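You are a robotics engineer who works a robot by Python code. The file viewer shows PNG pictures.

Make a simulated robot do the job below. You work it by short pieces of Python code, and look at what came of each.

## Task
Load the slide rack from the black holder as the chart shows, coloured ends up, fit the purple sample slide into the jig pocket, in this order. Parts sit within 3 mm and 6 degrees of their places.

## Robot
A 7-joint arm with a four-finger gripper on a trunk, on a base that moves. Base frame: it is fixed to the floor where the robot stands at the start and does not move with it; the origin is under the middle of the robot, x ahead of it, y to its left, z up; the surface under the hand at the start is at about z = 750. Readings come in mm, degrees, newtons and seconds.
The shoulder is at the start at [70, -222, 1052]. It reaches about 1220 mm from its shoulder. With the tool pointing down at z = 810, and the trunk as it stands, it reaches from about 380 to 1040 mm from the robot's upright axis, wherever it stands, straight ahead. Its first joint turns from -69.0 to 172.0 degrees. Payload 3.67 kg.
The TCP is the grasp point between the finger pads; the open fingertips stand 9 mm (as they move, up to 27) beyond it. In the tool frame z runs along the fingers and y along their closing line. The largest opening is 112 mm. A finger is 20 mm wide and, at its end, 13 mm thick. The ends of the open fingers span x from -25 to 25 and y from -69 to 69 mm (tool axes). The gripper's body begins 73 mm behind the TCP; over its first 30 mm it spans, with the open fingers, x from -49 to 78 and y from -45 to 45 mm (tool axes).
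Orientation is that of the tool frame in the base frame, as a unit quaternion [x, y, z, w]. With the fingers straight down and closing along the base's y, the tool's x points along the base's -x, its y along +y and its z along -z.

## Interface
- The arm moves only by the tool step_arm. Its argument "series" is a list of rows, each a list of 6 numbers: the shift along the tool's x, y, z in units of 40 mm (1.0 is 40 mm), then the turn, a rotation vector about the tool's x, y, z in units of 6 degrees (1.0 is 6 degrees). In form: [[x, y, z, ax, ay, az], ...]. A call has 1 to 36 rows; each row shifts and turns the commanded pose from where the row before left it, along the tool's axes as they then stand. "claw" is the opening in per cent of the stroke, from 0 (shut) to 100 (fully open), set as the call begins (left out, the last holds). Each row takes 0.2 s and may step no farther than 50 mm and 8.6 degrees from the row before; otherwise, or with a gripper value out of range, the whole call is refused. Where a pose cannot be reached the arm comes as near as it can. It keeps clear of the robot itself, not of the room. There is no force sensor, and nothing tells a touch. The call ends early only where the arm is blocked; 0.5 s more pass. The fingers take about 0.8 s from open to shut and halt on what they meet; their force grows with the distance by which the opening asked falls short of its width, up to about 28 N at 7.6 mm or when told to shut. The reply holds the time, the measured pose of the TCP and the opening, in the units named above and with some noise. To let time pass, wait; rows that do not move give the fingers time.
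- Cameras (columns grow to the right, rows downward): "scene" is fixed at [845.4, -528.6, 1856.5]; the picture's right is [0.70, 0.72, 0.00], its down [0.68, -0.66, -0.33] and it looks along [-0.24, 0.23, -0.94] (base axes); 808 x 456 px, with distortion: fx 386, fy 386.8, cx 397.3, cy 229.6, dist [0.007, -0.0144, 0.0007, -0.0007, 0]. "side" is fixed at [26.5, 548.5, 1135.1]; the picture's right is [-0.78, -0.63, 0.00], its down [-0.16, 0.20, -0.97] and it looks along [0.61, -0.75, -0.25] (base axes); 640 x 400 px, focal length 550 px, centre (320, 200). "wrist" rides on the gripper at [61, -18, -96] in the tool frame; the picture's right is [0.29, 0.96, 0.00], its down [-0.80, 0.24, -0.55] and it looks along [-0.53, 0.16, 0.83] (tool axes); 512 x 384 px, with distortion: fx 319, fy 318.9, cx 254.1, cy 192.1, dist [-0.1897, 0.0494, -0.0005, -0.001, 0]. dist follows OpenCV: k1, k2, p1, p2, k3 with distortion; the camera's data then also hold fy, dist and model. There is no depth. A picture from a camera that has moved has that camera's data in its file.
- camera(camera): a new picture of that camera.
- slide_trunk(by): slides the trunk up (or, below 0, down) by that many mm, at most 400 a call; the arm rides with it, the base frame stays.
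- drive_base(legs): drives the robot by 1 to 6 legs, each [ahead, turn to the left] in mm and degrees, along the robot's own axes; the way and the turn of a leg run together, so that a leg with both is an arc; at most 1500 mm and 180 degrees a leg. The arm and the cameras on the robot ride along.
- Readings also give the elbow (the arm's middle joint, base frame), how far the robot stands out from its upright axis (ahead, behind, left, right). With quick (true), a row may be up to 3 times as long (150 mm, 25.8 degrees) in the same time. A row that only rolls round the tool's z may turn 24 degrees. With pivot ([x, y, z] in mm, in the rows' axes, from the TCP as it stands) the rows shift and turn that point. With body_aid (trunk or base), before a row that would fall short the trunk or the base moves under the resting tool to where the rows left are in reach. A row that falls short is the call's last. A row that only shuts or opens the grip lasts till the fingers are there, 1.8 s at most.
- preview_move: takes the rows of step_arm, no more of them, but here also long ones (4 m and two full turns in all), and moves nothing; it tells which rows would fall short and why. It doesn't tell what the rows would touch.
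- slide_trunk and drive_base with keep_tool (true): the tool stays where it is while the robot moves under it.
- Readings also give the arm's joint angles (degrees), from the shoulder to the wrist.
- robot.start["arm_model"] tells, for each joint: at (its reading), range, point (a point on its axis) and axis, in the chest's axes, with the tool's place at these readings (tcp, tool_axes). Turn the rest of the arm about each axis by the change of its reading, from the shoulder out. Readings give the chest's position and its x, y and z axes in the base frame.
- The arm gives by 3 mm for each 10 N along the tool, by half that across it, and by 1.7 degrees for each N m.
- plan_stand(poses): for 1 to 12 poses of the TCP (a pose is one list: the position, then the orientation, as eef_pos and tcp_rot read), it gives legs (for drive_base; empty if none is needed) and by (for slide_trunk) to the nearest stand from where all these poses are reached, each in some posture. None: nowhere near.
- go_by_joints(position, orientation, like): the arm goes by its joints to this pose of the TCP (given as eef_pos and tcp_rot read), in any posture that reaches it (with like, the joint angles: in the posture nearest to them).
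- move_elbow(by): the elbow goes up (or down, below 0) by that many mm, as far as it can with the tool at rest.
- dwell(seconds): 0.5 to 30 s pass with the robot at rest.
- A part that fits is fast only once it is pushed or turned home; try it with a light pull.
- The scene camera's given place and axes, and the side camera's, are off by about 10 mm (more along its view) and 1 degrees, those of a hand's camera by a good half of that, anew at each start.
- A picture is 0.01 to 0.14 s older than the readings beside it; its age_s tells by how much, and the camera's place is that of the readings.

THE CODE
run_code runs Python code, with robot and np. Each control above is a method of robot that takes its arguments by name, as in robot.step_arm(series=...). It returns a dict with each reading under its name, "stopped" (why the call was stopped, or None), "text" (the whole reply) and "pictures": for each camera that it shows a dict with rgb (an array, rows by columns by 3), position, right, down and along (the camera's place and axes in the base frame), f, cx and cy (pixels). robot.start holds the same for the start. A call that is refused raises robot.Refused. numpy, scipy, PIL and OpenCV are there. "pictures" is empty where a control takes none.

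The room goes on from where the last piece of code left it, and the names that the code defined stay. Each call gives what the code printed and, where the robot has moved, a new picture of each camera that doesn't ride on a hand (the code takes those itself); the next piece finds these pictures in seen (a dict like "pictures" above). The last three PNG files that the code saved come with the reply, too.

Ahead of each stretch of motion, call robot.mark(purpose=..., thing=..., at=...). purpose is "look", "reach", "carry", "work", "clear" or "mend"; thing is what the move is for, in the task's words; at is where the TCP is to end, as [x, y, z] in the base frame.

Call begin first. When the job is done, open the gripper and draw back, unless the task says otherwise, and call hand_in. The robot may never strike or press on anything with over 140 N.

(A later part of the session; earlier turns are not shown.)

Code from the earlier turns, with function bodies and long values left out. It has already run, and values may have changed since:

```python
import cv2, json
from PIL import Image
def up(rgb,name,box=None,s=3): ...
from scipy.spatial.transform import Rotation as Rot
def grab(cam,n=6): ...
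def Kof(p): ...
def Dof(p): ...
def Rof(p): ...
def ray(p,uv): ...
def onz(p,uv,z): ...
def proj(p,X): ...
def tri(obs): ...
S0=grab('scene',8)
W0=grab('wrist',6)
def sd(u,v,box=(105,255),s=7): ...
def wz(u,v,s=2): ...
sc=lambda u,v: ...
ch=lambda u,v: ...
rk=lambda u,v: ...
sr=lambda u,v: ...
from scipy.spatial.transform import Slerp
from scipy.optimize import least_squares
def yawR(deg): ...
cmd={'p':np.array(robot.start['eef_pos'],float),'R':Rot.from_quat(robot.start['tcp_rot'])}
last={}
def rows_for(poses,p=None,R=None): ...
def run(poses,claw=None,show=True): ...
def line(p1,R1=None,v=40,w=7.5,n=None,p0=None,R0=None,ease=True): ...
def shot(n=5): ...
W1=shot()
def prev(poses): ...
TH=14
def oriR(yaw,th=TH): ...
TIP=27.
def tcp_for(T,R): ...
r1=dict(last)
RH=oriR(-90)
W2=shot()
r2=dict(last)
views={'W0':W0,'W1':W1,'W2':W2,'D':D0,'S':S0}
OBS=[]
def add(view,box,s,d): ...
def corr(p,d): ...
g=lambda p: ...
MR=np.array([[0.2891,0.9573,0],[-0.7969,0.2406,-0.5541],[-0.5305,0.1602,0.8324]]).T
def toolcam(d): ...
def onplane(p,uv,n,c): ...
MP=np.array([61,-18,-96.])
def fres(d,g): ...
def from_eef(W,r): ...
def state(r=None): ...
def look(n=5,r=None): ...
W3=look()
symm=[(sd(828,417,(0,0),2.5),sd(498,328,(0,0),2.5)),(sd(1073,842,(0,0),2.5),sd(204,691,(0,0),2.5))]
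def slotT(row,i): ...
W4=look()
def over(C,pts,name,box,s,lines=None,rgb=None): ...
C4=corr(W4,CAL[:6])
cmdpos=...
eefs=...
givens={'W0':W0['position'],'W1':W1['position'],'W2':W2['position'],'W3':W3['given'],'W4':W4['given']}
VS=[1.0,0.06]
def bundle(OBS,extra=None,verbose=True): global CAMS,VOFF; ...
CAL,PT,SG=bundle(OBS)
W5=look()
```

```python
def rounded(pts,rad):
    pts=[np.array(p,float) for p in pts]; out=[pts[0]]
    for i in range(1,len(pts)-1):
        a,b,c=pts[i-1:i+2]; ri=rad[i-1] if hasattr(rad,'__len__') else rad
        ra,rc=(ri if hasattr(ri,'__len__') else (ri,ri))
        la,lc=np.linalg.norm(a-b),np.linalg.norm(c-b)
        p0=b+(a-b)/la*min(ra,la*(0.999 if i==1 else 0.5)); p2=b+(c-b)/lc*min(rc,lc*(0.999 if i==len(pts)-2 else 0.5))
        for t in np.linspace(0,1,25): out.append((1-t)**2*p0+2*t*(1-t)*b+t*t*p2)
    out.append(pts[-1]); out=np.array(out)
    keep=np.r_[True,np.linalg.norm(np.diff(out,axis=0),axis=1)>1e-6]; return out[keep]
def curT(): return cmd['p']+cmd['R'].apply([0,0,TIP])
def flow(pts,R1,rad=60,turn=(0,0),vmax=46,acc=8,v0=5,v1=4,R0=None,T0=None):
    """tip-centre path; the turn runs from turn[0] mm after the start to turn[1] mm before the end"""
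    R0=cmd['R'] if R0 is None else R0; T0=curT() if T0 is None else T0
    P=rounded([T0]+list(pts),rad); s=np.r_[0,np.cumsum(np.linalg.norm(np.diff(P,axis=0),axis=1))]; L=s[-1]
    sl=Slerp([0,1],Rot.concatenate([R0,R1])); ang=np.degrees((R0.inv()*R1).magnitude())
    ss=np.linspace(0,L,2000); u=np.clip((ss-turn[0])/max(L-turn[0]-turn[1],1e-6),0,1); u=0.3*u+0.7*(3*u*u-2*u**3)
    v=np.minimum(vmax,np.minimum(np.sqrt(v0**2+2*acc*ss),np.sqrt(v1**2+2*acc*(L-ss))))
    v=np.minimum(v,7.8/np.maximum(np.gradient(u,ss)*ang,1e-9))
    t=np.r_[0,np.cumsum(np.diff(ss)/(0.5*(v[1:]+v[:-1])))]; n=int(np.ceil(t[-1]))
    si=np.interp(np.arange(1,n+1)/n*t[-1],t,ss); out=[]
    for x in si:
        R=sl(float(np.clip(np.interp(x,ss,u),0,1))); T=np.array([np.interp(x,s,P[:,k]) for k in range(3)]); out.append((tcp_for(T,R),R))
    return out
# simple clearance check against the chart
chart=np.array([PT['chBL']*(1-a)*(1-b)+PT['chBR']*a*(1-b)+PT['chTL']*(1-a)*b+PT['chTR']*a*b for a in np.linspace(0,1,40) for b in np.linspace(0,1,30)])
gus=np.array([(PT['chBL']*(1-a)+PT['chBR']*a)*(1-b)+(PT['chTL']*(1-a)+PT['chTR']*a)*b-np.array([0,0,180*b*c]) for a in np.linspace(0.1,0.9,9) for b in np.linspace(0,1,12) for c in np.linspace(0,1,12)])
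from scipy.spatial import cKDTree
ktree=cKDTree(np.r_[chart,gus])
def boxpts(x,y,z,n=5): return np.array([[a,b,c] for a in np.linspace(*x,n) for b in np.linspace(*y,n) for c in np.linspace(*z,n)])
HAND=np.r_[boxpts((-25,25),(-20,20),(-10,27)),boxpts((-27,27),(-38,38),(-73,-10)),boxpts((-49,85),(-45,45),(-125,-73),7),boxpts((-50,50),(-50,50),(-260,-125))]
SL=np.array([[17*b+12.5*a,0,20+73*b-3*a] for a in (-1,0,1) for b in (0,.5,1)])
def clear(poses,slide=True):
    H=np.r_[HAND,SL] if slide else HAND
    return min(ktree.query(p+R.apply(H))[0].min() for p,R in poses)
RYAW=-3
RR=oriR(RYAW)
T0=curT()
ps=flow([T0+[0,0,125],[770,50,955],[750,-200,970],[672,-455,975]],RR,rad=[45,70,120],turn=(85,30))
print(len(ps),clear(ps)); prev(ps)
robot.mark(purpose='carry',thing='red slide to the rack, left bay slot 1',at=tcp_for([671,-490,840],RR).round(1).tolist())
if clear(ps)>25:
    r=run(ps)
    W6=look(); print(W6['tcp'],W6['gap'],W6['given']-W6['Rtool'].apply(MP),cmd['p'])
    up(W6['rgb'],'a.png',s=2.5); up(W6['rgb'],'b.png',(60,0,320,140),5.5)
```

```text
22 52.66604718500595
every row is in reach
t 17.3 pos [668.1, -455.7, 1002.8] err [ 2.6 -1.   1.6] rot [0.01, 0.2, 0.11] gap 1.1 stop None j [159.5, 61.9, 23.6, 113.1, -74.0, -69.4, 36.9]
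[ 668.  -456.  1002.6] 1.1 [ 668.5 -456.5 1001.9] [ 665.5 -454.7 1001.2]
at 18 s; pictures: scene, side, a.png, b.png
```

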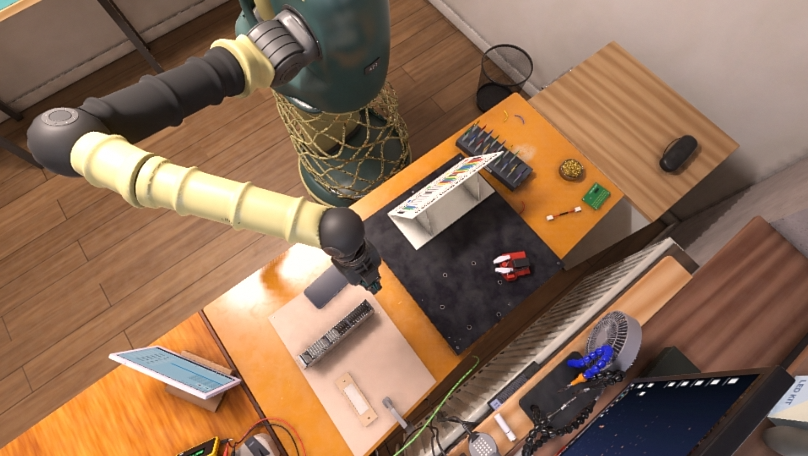

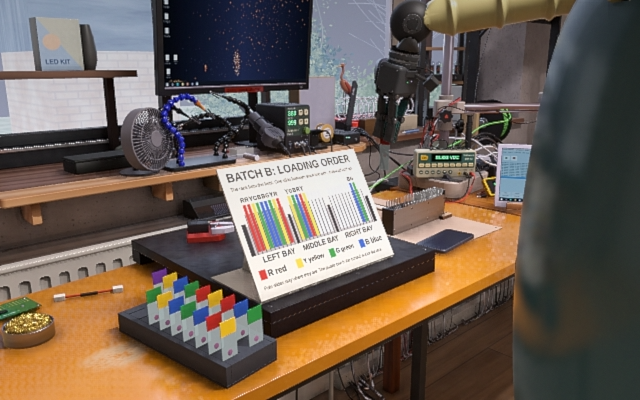

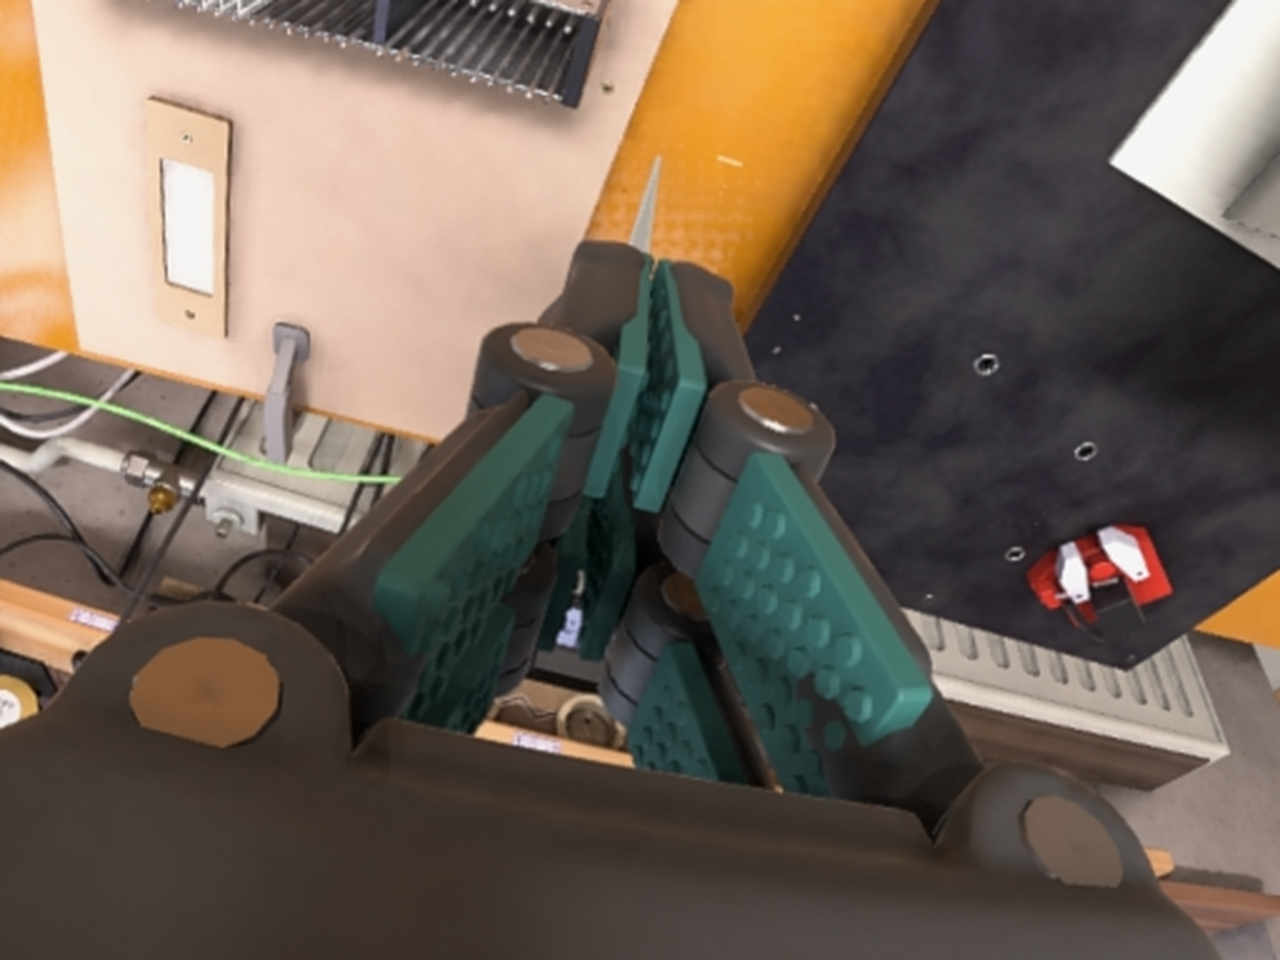

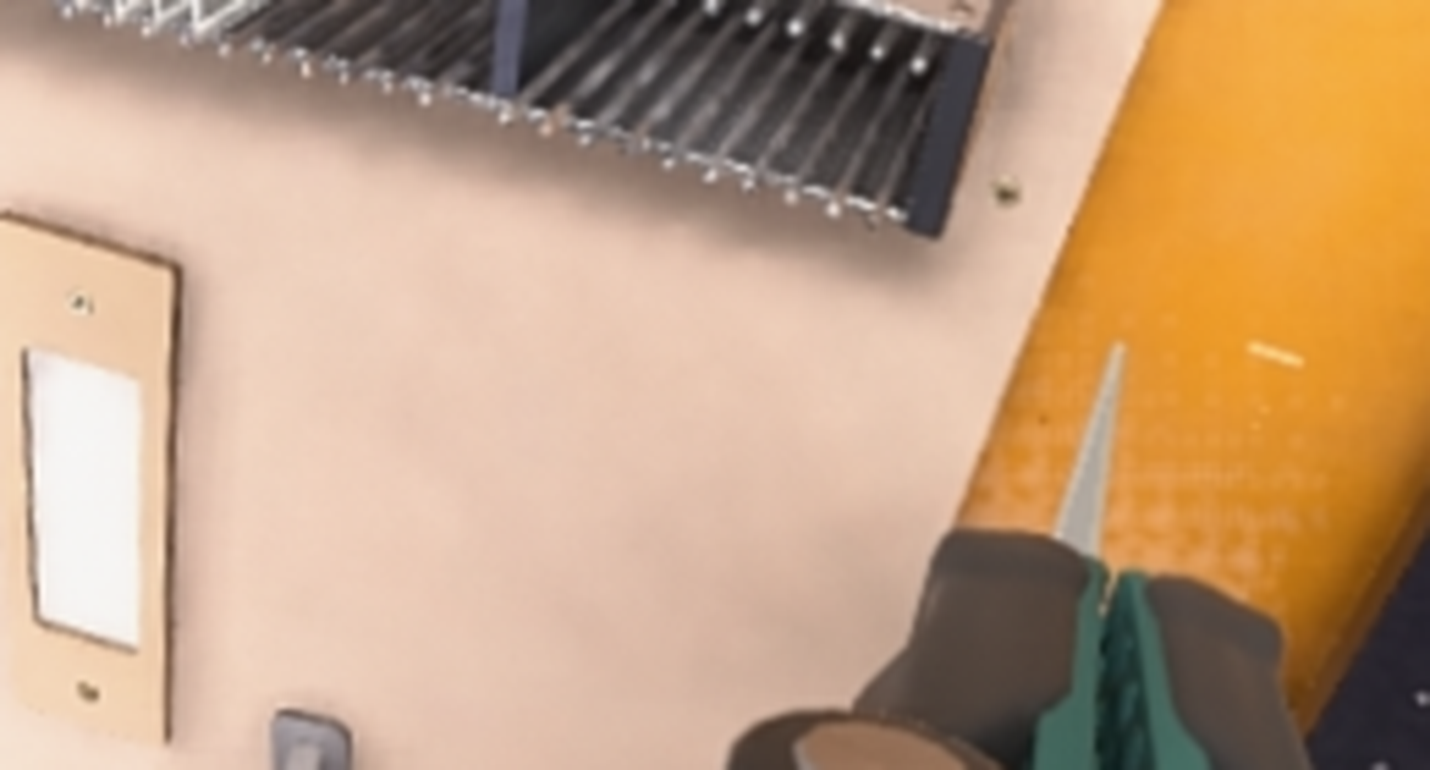

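```python
C6=corr(W6,CAL[:6])
print(onz(C6,[sd(940,237,(60,0),5.5),sd(992,42,(60,0),5.5),sd(505,97,(60,0),5.5)],812))
print(onz(C6,[sd(920,66,(60,0),5.5),sd(872,224,(60,0),5.5),sd(835,210,(60,0),5.5),sd(879,52,(60,0),5.5)],822))
D6=grab('side',4);S6=grab('scene',4)
r=run(line(tcp_for([669,-492,918],RR),RR,v=25))
W7=look(8); print(W7['tcp'],W7['gap'],W7['given']-W7['Rtool'].apply(MP),cmd['p'])
up(W7['rgb'],'a.png',s=2.5); up(W7['rgb'],'b.png',(130,0,320,120),7.5); up(W7['rgb'],'c.png',(0,0,190,120),7.5)
```

```text
[[ 694.  -483.2  812. ]
 [ 661.7 -481.   812. ]
 [ 685.8 -554.8  812. ]]
[[ 664.7 -490.   822. ]
 [ 690.3 -493.2  822. ]
 [ 689.3 -499.1  822. ]
 [ 664.  -496.2  822. ]]
t 19.1 pos [662.5, -492.8, 944.4] err [ 0.  -1.1  0.2] rot [0.01, 0.2, 0.11] gap 1.1 stop None j [158.5, 66.3, 19.7, 113.4, -79.2, -67.0, 35.2]
[ 662.9 -492.1  943.2] 1.1 [ 664.  -492.9  940.7] [ 662.5 -491.7  944.2]
at 20 s; pictures: scene, side, a.png, b.png, c.png
```

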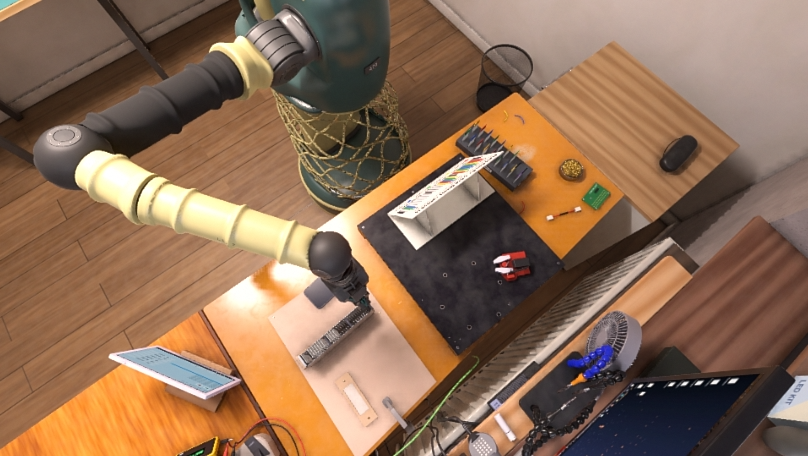

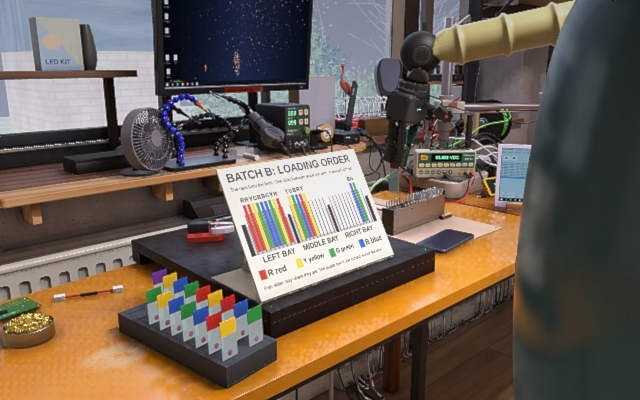

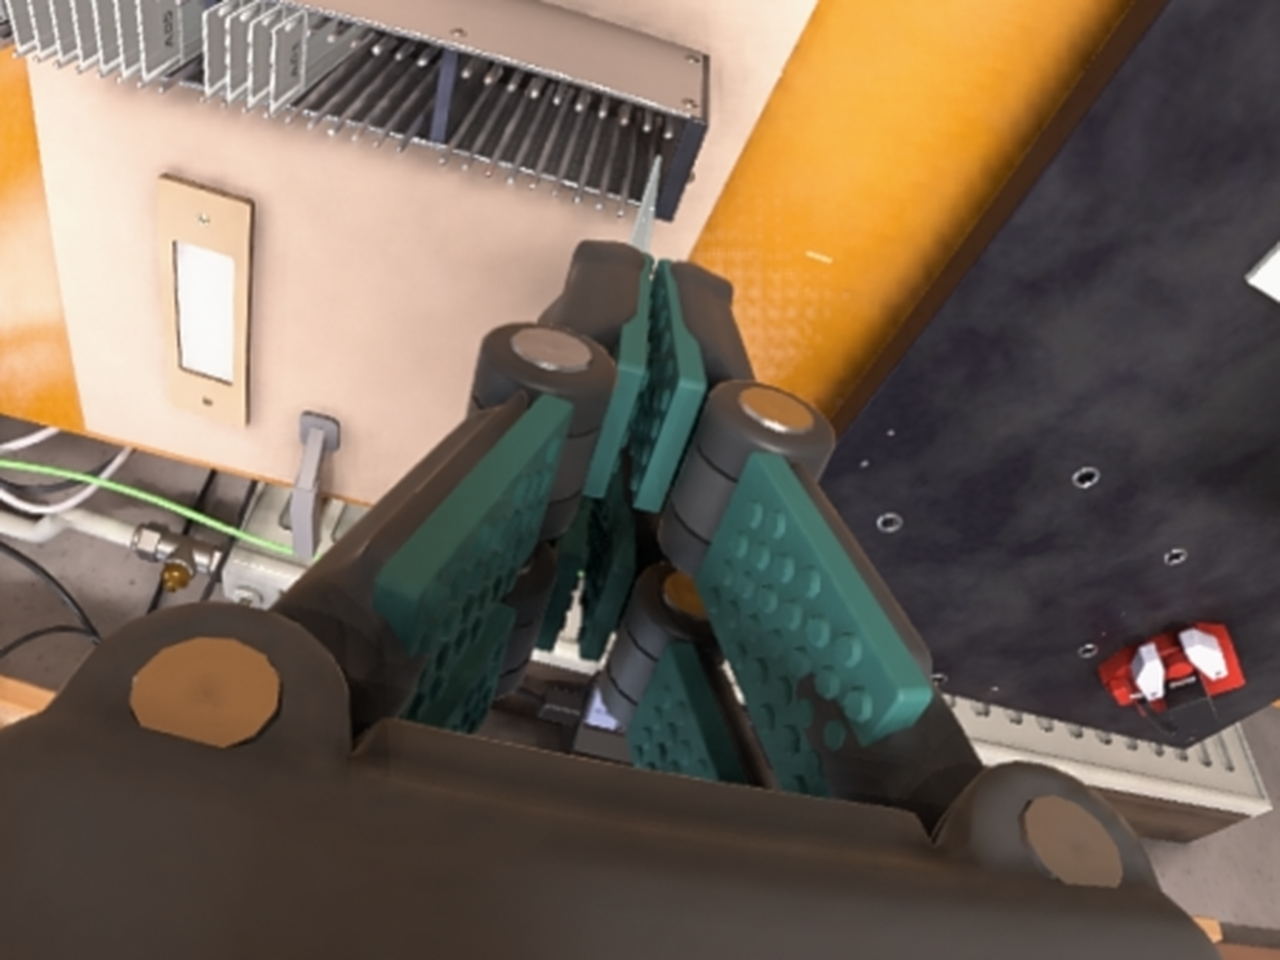

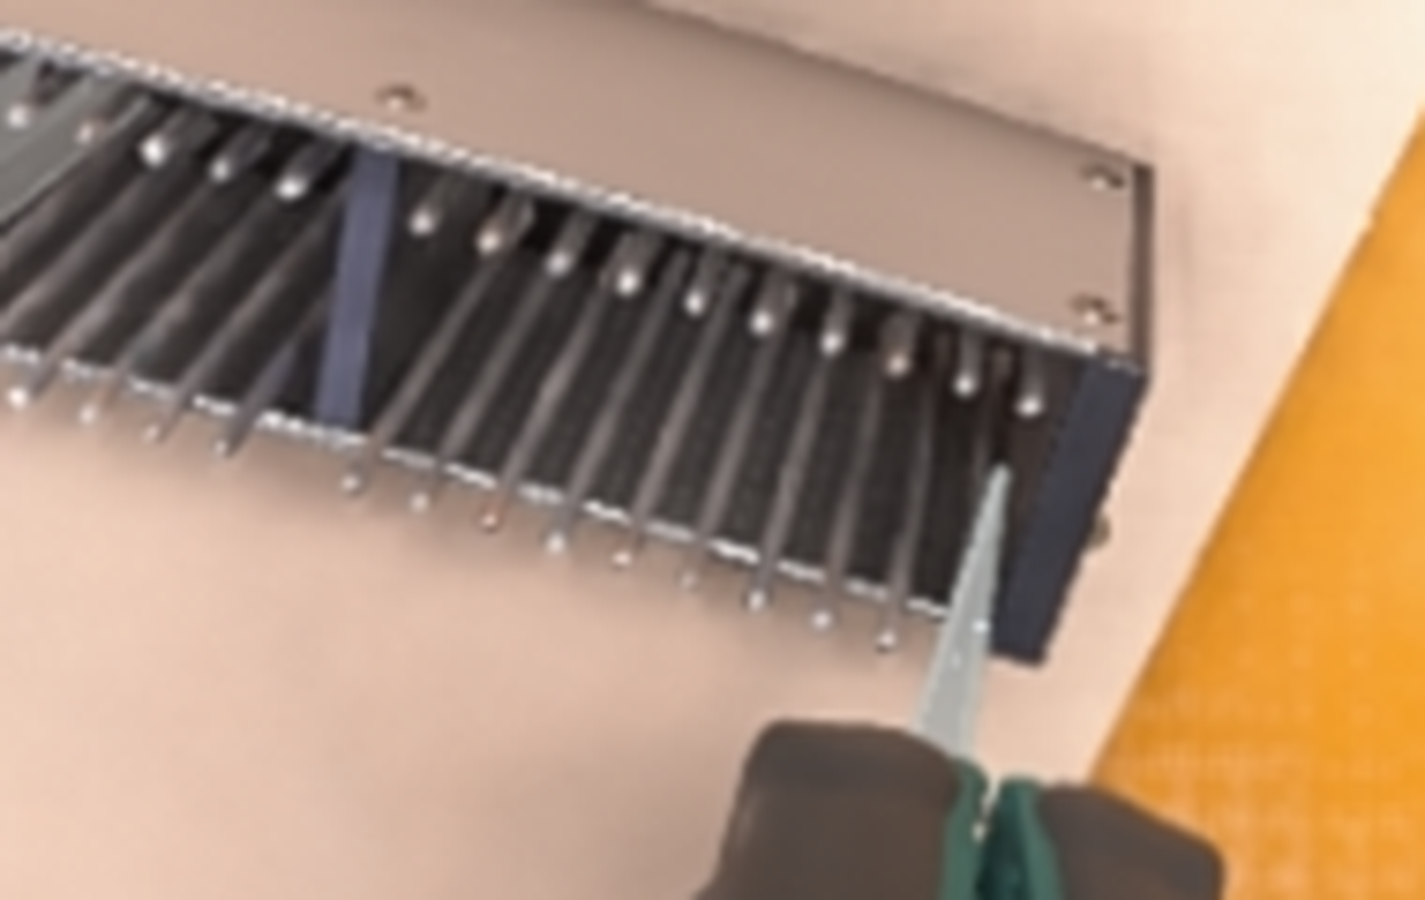

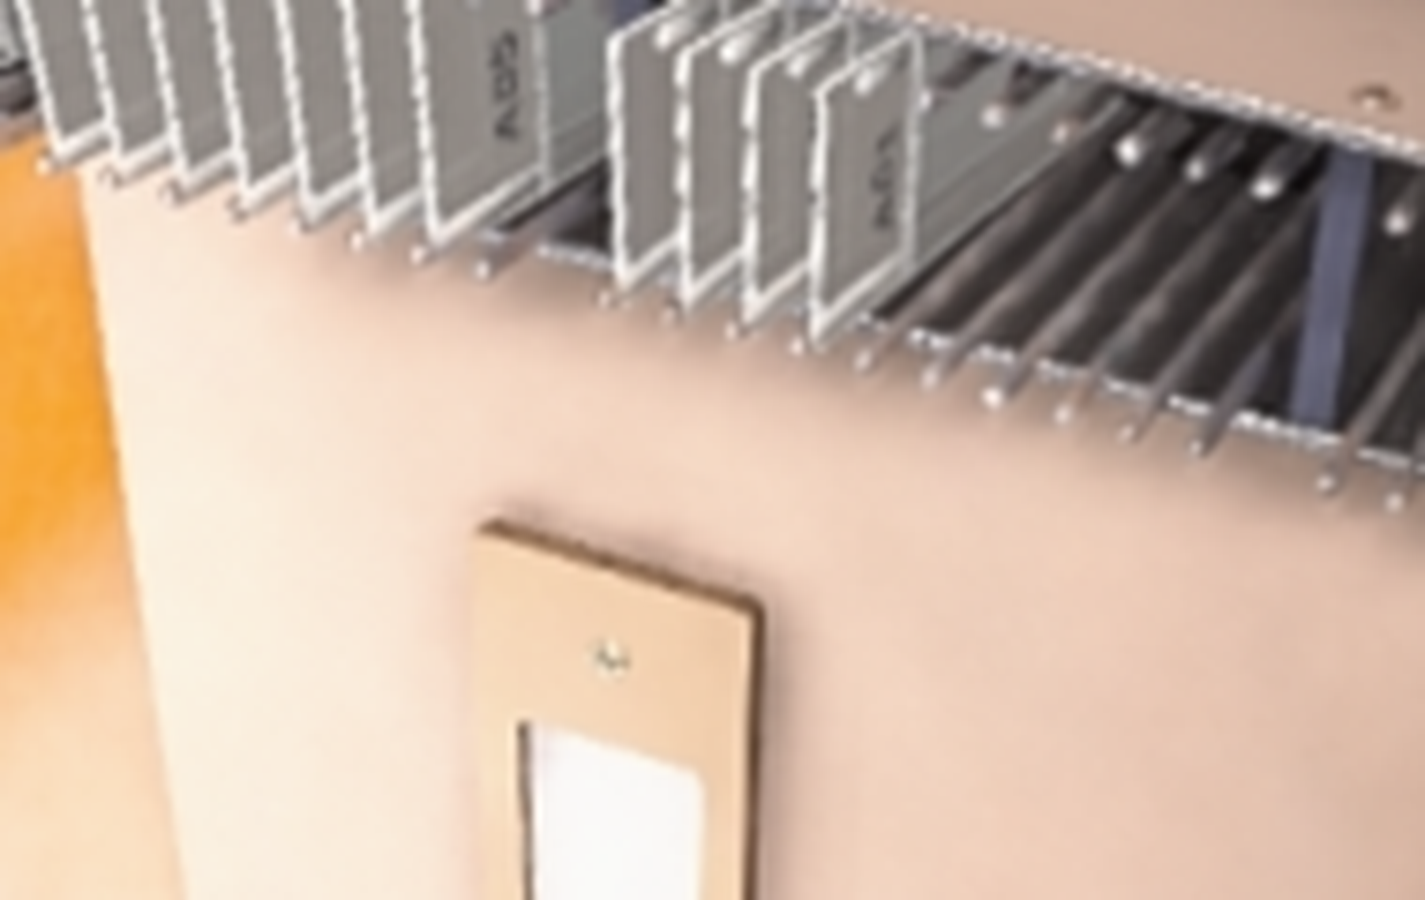

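```python
cmdpos['W6']=tcp_for([672,-455,975],RR); cmdpos['W7']=cmd['p'].copy()
def fuse(W,c):
    g=W['given']-W['Rtool'].apply(MP)+np.array([-0.5,0.3,1.0]); return (c+W['tcp']+g)/3
for v,W in (('W6',W6),('W7',W7)):
    q=dict(W); q['position']=fuse(W,cmdpos[v])+W['Rtool'].apply(MP); views[v]=q
add('W7',(130,0),7.5,dict(n0=(1030,403),n1=(965,383),n2=(897,360),n3=(832,341),n4=(763,320),n5=(695,300),n6=(628,278),n7=(559,259),n8=(490,236),n9=(423,219),n10=(290,185),n11=(221,166),n12=(154,149),n13=(87,131),n14=(19,113),
 f1=(885,640),f2=(822,619),f3=(756,599),f4=(689,579),f5=(622,557),f6=(556,541),f7=(490,520),f8=(420,500),f9=(351,483),f10=(222,447),f11=(153,433),f12=(88,413),f13=(17,397),rkFL=(1045,665),rkNL=(1146,375),rkNLb=(1156,167),wsT=(1092,310),wsB=(1103,178),wsD=(401,98),divF=(337,426)))
add('W7',(0,0),7.5,dict(f14=(930,378),f15=(865,359),f16=(798,344),f17=(735,330),f18=(673,316),f19=(605,298),f20=(483,268),f21=(420,253),f22=(358,239),f23=(297,224),f24=(237,208),f25=(175,192),f26=(112,177),f27=(47,163),js1=(611,656),pkNR=(519,722)))
add('W6',(60,0),5.5,dict(n0=(920,66),n1=(879,52),n2=(838,40),n3=(796,26),n4=(754,15),n5=(712,5),f0=(872,224),f1=(835,210),f2=(792,197),f3=(750,185),f4=(712,176),f5=(668,162),f7=(585,137),f8=(547,128),f9=(507,117),f10=(425,99),f11=(387,87),f12=(345,79),f13=(306,69),rkFL=(940,237),rkNL=(992,42),matscr=(1006,190),js1=(80,301),js2=(88,691),pkNR=(22,349),divF=(505,96),scr1=(1276,353)))
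add('W6',(0,0),2.5,dict(h1=(986,363),h2=(1085,451),h3=(1015,553),matFR=(78,350),scrFL=(1131,659)))
add('W7',(0,0),2.5,dict(h1=(1086,477),h2=(1175,556),h3=(1088,650),h4=(889,522),js2=(207,401),scr1=(818,257),matFR=(86,432)))
add('S',(260,100),3.5,dict(h1=(647,611),h2=(748,571),h3=(839,637),h4=(637,723)))
add('S',(280,280),8,dict(js1=(515,808),js2=(710,1104),matscr=(797,260),scr1=(959,181)))
up(D6['rgb'],'a.png',(372,178,456,242),16)
up(S0['rgb'],'b.png',(290,292,382,374),14)
CALold=CAL.copy()
CAL,PT,SG=bundle(OBS)
for k in PT:
    if not(k[0] in 'LR' and k[1].isdigit()): print(k,PT[k],SG[k])
```

```text
wrist [3.89, 3.44, -6.94, -0.02, -0.49, 0.19] +- [0.3, 0.47, 0.66, 0.1, 0.1, 0.07] [  63.1  -14.6 -103.7]
side [-1.86, -3.63, -1.28, 0.41, -0.44, -0.14]
scene [-7.48, 8.29, 6.06, 0.12, 0.13, 1.12]
fing [ 24.6   5.    8.9 -35.6  25.   20.1 -19.9  24.6  28.7 -75.6]
D rms 0.4 [] 
S rms 0.43 [('plugB', 1.2)] 
W0 rms 0.41 [('L5b', 1.0)] [0.0, -1.11, -0.32, -0.03, -0.01, 0.01]
W1 rms 0.3 [] [-0.31, -0.57, -0.6, 0.01, -0.02, -0.04]
W2 rms 0.19 [] [0.04, 0.53, 0.22, 0.01, -0.01, 0.01]
W3 rms 0.22 [] [0.35, 0.7, -0.44, 0.02, 0.01, -0.01]
W4 rms 0.26 [] [0.87, 0.17, 1.49, -0.04, -0.0, -0.04]
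W6 rms 0.19 [] [-0.63, 0.58, -0.27, 0.02, 0.06, 0.02]
W7 rms 0.17 [] [-0.29, -0.27, 0.3, -0.01, -0.03, -0.02]
HFL [732.6 164.4 777.6] [0.6 0.6 1.2]
HNR [495.9  72.8 778.3] [1.3 1.4 1.4]
PNL [536.9  42.  792.5] [0.7 0.8 1.1]
chBL [563.2  34.2 799.8] [0.6 0.8 1.1]
chBR [ 522.9 -262.6  798.7] [1.3 1.5 1.6]
chTL [667.1  19.3 980.2] [1.4 1.3 1.2]
chTR [ 629.3 -276.7  979.2] [1.4 1.7 1.5]
divF [ 685.9 -554.7  807.4] [1.6 1.2 3.1]
f1 [ 687.  -497.5  823.8] [1.4 0.8 2.5]
f10 [ 682.  -561.5  824.5] [1.5 1.2 2.9]
f11 [ 680.6 -567.1  826.8] [1.6 1.3 3. ]
f12 [ 681.1 -574.2  824.6] [1.6 1.4 3. ]
f13 [ 681.  -581.1  824.1] [1.6 1.5 3.2]
f2 [ 685.5 -503.8  825.7] [1.3 0.8 2.4]
f3 [ 684.7 -510.2  826.4] [1.3 0.9 2.4]
f4 [ 686.  -516.8  823. ] [1.4 0.9 2.5]
f5 [ 684.4 -523.2  824.9] [1.4 0.9 2.6]
f7 [ 681.6 -535.2  828.5] [1.4 1.  2.6]
f8 [ 683.1 -542.4  824.5] [1.5 1.  2.7]
f9 [ 682.6 -548.8  824.9] [1.5 1.1 2.9]
h1 [ 764.5 -278.4  794.3] [1.2 1.4 1.8]
h2 [ 799.7 -196.2  792.9] [1.2 1.6 1.7]
h3 [ 885.6 -185.9  793.6] [1.4 1.6 1.7]
h4 [ 818.  -348.   793.6] [1.6 1.3 1.8]
js1 [ 765.2 -664.8  755.6] [1.6 1.6 2.3]
js2 [ 874.6 -680.   755.1] [2.  1.6 2.1]
matFR [ 923.5 -765.2  753.1] [5.6 4.6 4.9]
matNR [ 494.2 -705.   750.9] [1.7 2.1 2.5]
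matscr [ 703.9 -474.7  753.3] [1.5 0.9 3.5]
n0 [ 666.2 -489.4  811.2] [1.2 0.8 2.6]
n1 [ 665.1 -495.8  812.9] [1.2 0.8 2.6]
n2 [ 665.1 -502.3  811.2] [1.2 0.8 2.6]
n3 [ 663.5 -508.5  814.3] [1.2 0.9 2.6]
n4 [ 663.4 -515.   813.4] [1.2 0.9 2.7]
n5 [ 663.4 -521.6  812.7] [1.3 0.9 2.9]
pcb1 [900.  276.7 757. ] [5.1 2.5 5.7]
pcb2 [900.3 205.9 759.9] [3.9 1.3 4.4]
pcb3 [945.4 208.2 757.6] [4.5 1.3 4.4]
pcb4 [945.6 278.6 755.8] [5.9 2.6 5.8]
pkNR [ 781.5 -683.1  752.4] [3.3 3.2 4.7]
plugA [910.4 167.3 755.1] [1.2 0.8 1.5]
plugB [869.9  85.  752.8] [1.1 0.8 1.5]
rkFL [ 692.4 -481.4  811.4] [1.1 0.8 1.8]
rkNL [ 660.2 -479.7  811.9] [0.9 0.8 1.8]
scr1 [ 724.8 -415.6  748.7] [1.3 1.  2.5]
scrFL [968.2 -28.4 794.2] [0.9 1.1 1.2]
scrNL [550.9  28.3 793.8] [0.6 0.7 1.1]
scrNR [ 501.5 -340.   793. ] [1.4 1.6 1.7]
slota [716.7 156.1 778.6] [0.6 0.6 1.2]
slotb [717.  129.4 777.8] [0.6 0.7 1.3]
at 20 s; pictures: a.png, b.png
```

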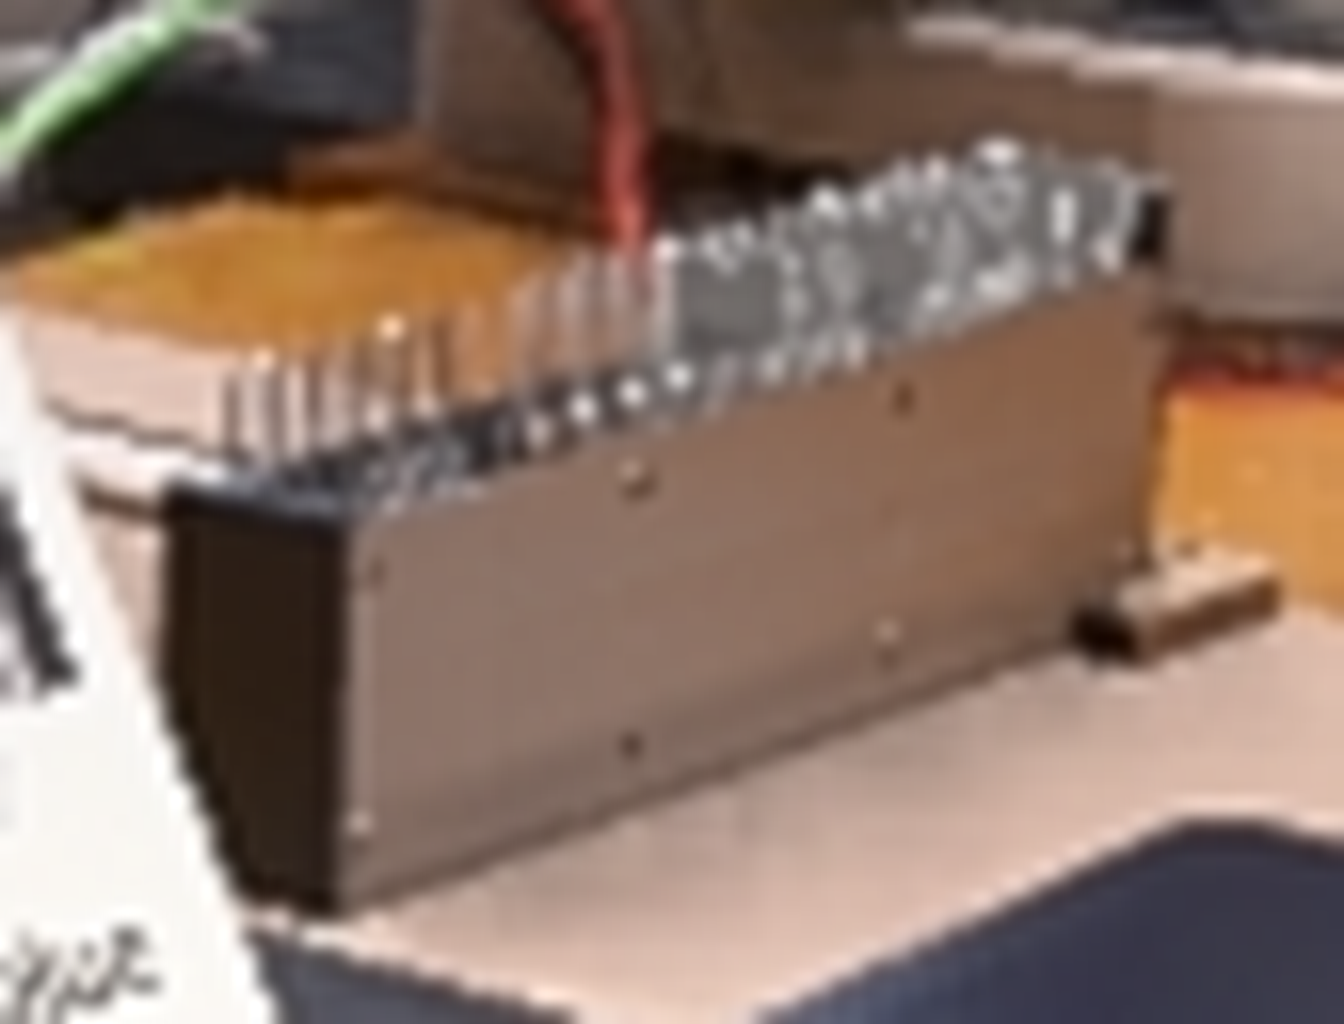

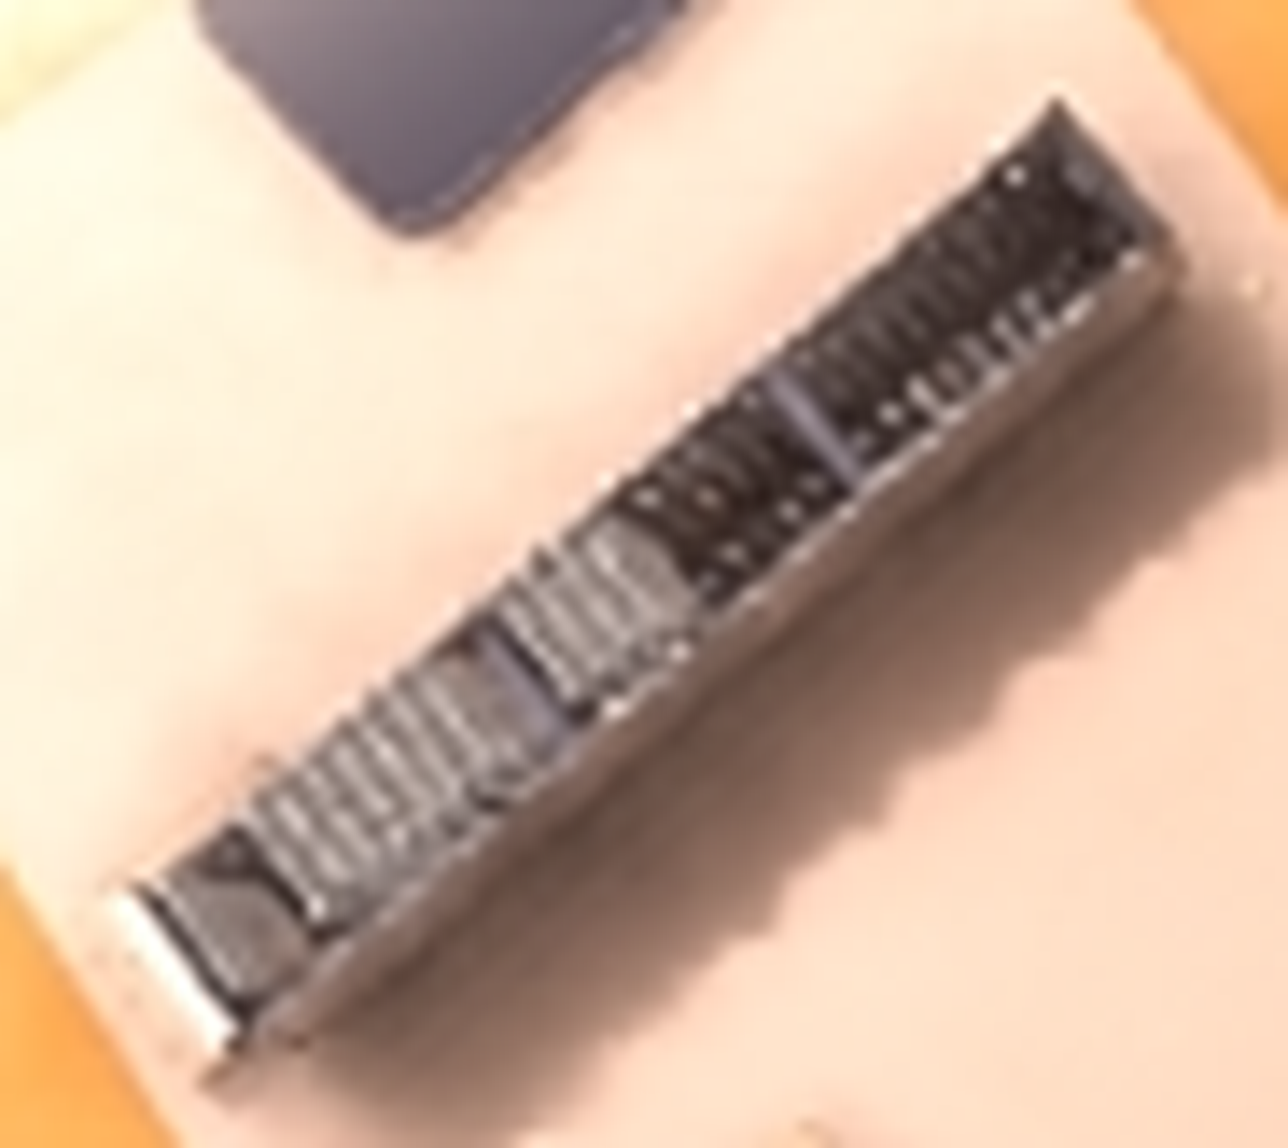

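```python
add('D',(372,178),16,dict(wsT=(372,570),wsB=(362,822),wsD=(638,482),rkNLb=(335,915)))
OBS[:]=[o for o in OBS if not(o[0] in 'DS' and o[1] in('rkNL','rkFL'))]
add('D',(372,178),16,dict(rkNL=(328,520),rkFL=(165,488)))
add('S',(290,292),14,dict(rkNL=(1058,100),rkFL=(1172,232),matscr=(1250,285)))
OBS[:]=[o for i,o in enumerate(OBS) if not any(q[0]==o[0] and q[1]==o[1] for q in OBS[i+1:])]
def extra(P):
    res=[]
    for c in 'nf':
        z=np.array([P[k][2] for k in P if k[0]==c and k[1:].isdigit()]); res+=list((z-z.mean())/0.3)
    res+=list((P['rkNLb'][:2]-P['rkNL'][:2])/0.5)+list((P['wsT'][:2]-P['wsB'][:2])/0.4)
    res+=[(P['rkNL'][2]-P['rkFL'][2])/0.3,(P['wsT'][2]-P['wsD'][2])/0.4,(P['rkNLb'][2]-P['matNR'][2])/0.7,(P['matFR'][2]-P['matNR'][2])/0.5,(P['matscr'][2]-0.7-P['matNR'][2])/0.7,(P['js1'][2]-P['js2'][2])/0.3]
    z=np.array([P[k][2] for k in ('h1','h2','h3','h4','scrNL','scrFL','scrNR')]); res+=list((z-z.mean())/0.6)
    return np.array(res)
CAL,PT,SG=bundle(OBS,extra)
for k in PT:
    if k[0] in 'nfwrjmd' or k in('L7a','scr1'): print(k,PT[k],SG[k])
TC=toolcam(CAL[:6])
tipuv=sd(1001,462,(130,0),7.5)
print('corner in tool on y=0',onplane(TC,tipuv,[0,1,0],0),'on z=89.5',onplane(TC,tipuv,[0,0,1],89.5))
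Rt=Rot.from_euler('y',-TH,degrees=True)
print('expected',np.array([0,0,TIP])+Rt.inv().apply([12.9,0,820.1-752.8]))
```

```text
wrist [4.02, 3.43, -6.91, -0.02, -0.54, 0.2] +- [0.28, 0.46, 0.65, 0.09, 0.1, 0.07] [  63.1  -14.4 -103.7]
side [-3.28, -3.81, -2.82, 0.42, -0.32, -0.2]
scene [-5.79, 9.04, 5.29, 0.17, 0.03, 1.17]
fing [ 24.6   5.    8.9 -35.6  25.1  20.  -20.1  24.8  28.6 -75.8]
D rms 0.44 [] 
S rms 0.45 [('plugB', 1.2)] 
W0 rms 0.4 [] [-0.08, -1.03, -0.29, -0.02, -0.01, 0.01]
W1 rms 0.3 [] [-0.33, -0.54, -0.52, 0.01, -0.03, -0.03]
W2 rms 0.19 [] [0.05, 0.51, 0.21, 0.01, -0.0, 0.01]
W3 rms 0.22 [] [0.35, 0.66, -0.46, 0.02, 0.01, -0.01]
W4 rms 0.26 [] [0.85, 0.12, 1.47, -0.04, -0.0, -0.03]
W6 rms 0.23 [] [-0.62, 0.53, -0.37, 0.02, 0.06, 0.01]
W7 rms 0.19 [] [-0.23, -0.23, 0.33, -0.01, -0.03, -0.02]
L7a [693.9 155.2 827.4] [0.5 0.6 1. ]
divF [ 685.7 -554.6  808.1] [1.5 1.2 3. ]
f1 [ 686.2 -497.5  825.7] [1.1 0.8 1.7]
f10 [ 681.5 -561.1  825.8] [1.1 1.  1.7]
f11 [ 681.1 -567.5  825.8] [1.1 1.  1.7]
f12 [ 680.6 -573.9  825.8] [1.1 1.1 1.7]
f13 [ 680.2 -580.5  825.8] [1.1 1.1 1.7]
f2 [ 685.5 -503.9  825.8] [1.1 0.8 1.7]
f3 [ 685.1 -510.3  825.8] [1.1 0.8 1.7]
f4 [ 684.8 -516.5  825.7] [1.1 0.8 1.7]
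f5 [ 684.  -523.1  825.8] [1.1 0.9 1.7]
f7 [ 682.9 -535.8  825.9] [1.1 0.9 1.7]
f8 [ 682.6 -542.2  825.8] [1.1 0.9 1.7]
f9 [ 682.2 -548.6  825.8] [1.1 1.  1.7]
js1 [ 765.3 -665.1  755.6] [1.3 1.4 1.8]
js2 [ 874.3 -680.1  755.6] [1.7 1.5 1.7]
matFR [ 923.8 -765.9  752.9] [2.3 2.1 1.9]
matNR [ 492.9 -705.3  752.9] [1.6 2.1 1.8]
matscr [ 703.7 -474.9  753.7] [1.  0.8 1.9]
n0 [ 665.5 -489.5  813.3] [1.  0.8 1.8]
n1 [ 665.  -495.8  813.3] [1.  0.8 1.8]
n2 [ 664.5 -502.3  813.3] [1.  0.8 1.8]
n3 [ 663.9 -508.6  813.4] [1.  0.8 1.8]
n4 [ 663.5 -515.1  813.3] [1.  0.8 1.8]
n5 [ 663.2 -521.6  813.3] [1.  0.9 1.8]
rkFL [ 691.8 -481.5  812.8] [0.9 0.8 1.5]
rkNL [ 659.9 -479.8  812.8] [0.9 0.8 1.4]
rkNLb [ 659.3 -479.5  753.1] [0.9 0.8 1.8]
scr1 [ 724.6 -415.9  749.4] [1.2 0.9 2.3]
wsB [ 658.  -485.6  766.4] [0.9 0.8 1.9]
wsD [ 653.4 -552.   804.8] [1.  1.  1.7]
wsT [ 658.2 -485.7  804.8] [0.9 0.8 1.6]
corner in tool on y=0 [[28.8  0.  92.4]] on z=89.5 [[29.3 -0.2 89.5]]
expected [28.8  0.  89.2]
at 20 s; pictures: none, as the robot has not moved
```

```python
RYAW=-4.13; RR=oriR(RYAW)
ex=np.array([np.cos(np.radians(RYAW)),np.sin(np.radians(RYAW)),0]); ey=np.array([-ex[1],ex[0],0]); ez=np.array([0,0,1.])
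O=np.array([675.85,-493.5,0])
def rc(X): X=np.atleast_2d(X)-O; return np.c_[X@ex,X@ey,X[:,2]]
def rw(a,b,z): return O+a*ex+b*ey+z*ez
C7=CAMS['W7']
q=lambda L:[sd(u,v,(130,0),7.5) for u,v in L]
print('near wall',rc(onz(C7,q([(1095,352),(800,262),(400,140),(20,38)]),812.5)))
print('far wall',rc(onz(C7,q([(945,610),(740,550),(400,455),(290,422),(30,355)]),812.5)))
print('wires n',rc(onz(C7,[o[2] for o in OBS if o[0]=='W7' and o[1][0]=='n'],813.3)))
print('wires f',rc(onz(C7,[o[2] for o in OBS if o[0]=='W7' and o[1][0]=='f'],825.8)))
q0=lambda L:[sd(u,v,(0,0),7.5) for u,v in L]
for z in (826,830,834): print('pale',z,rc(onz(C7,q0([(822,93),(818,335),(755,70),(752,315),(683,55),(688,300),(615,40),(622,283)]),z)).round(1).tolist())
print(rc([PT[k] for k in ('rkNL','rkFL','wsT','wsB','wsD')]))
true7=fuse(W7,cmdpos['W7'])+VOFF['W7'][:3]; print('true-cmd',true7-cmd['p'])
T=rw(0.5,0,829+67.5)
r=run(line(tcp_for(T,RR)-[0.5,-0.5,-0.7],RR,v=10))
W8=look(8); cmdpos['W8']=cmd['p'].copy(); print(W8['tcp'],W8['gap'],W8['given']-W8['Rtool'].apply(MP),cmd['p'])
up(W8['rgb'],'b.png',(130,0,320,120),7.5); up(W8['rgb'],'c.png',(0,0,190,120),7.5)
```

```text
near wall [[-17.2   7.3 812.5]
 [-16.7 -20.6 812.5]
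 [-17.2 -57.9 812.5]
 [-17.4 -93.4 812.5]]
far wall [[ 12.6   2.1 812.5]
 [ 12.9 -18.8 812.5]
 [ 13.2 -52.9 812.5]
 [ 12.9 -64.  812.5]
 [ 13.1 -90.3 812.5]]
wires n [[-10.8   3.2 813.3]
 [-10.7  -3.1 813.3]
 [-10.9  -9.7 813.3]
 [-10.7 -15.8 813.3]
 [-10.7 -22.4 813.3]
 [-10.7 -28.8 813.3]
 [-10.8 -35.2 813.3]
 [-10.7 -41.7 813.3]
 [-11.  -48.2 813.3]
 [-10.9 -54.5 813.3]
 [-10.6 -67.  813.3]
 [-10.7 -73.5 813.3]
 [-10.7 -79.8 813.3]
 [-10.7 -86.2 813.3]
 [-10.8 -92.7 813.3]]
wires f [[  10.6   -3.4  825.8]
 [  10.4   -9.6  825.8]
 [  10.4  -16.   825.8]
 [  10.4  -22.4  825.8]
 [  10.1  -28.9  825.8]
 [  10.4  -35.1  825.8]
 [  10.2  -41.5  825.8]
 [  10.2  -48.1  825.8]
 [  10.4  -54.7  825.8]
 [  10.3  -67.   825.8]
 [  10.7  -73.5  825.8]
 [  10.5  -79.8  825.8]
 [  10.7  -86.7  825.8]
 [  10.4  -92.7  825.8]
 [  10.1  -99.   825.8]
 [  10.3 -105.6  825.8]
 [  10.4 -111.8  825.8]
 [  10.5 -118.   825.8]
 [  10.3 -124.8  825.8]
 [  10.2 -137.2  825.8]
 [  10.2 -143.6  825.8]
 [  10.3 -150.   825.8]
 [  10.2 -156.3  825.8]
 [  10.  -162.4  825.8]
 [   9.9 -168.8  825.8]
 [  10.  -175.2  825.8]
 [  10.2 -181.9  825.8]]
pale 826 [[-14.0, -103.7, 826.0], [8.8, -103.6, 826.0], [-14.6, -109.9, 826.0], [8.4, -110.0, 826.0], [-14.4, -116.6, 826.0], [8.4, -116.4, 826.0], [-14.4, -122.9, 826.0], [8.3, -122.9, 826.0]]
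pale 830 [[-15.7, -102.0, 830.0], [6.6, -101.8, 830.0], [-16.3, -108.0, 830.0], [6.3, -108.2, 830.0], [-16.1, -114.6, 830.0], [6.3, -114.4, 830.0], [-16.0, -120.8, 830.0], [6.2, -120.8, 830.0]]
pale 834 [[-17.4, -100.3, 834.0], [4.5, -100.1, 834.0], [-17.9, -106.2, 834.0], [4.2, -106.3, 834.0], [-17.8, -112.6, 834.0], [4.2, -112.4, 834.0], [-17.7, -118.7, 834.0], [4.1, -118.7, 834.0]]
[[-16.9  12.5 812.8]
 [ 15.1  13.1 812.8]
 [-18.1   6.5 804.8]
 [-18.4   6.6 766.4]
 [-18.2 -60.  804.8]]
true-cmd [ 0.3 -0.7 -0.8]
t 21.4 pos [669.0, -491.9, 923.8] err [-0.3  0.7  0.4] rot [0.02, 0.43, 0.32] gap 1.1 stop None j [156.2, 65.4, 19.2, 112.9, -79.9, -64.5, 36.6]
[ 668.8 -492.   923.9] 1.1 [ 670.2 -493.1  923.8] [ 669.3 -492.6  923.4]
at 22 s; pictures: scene, side, b.png, c.png
```

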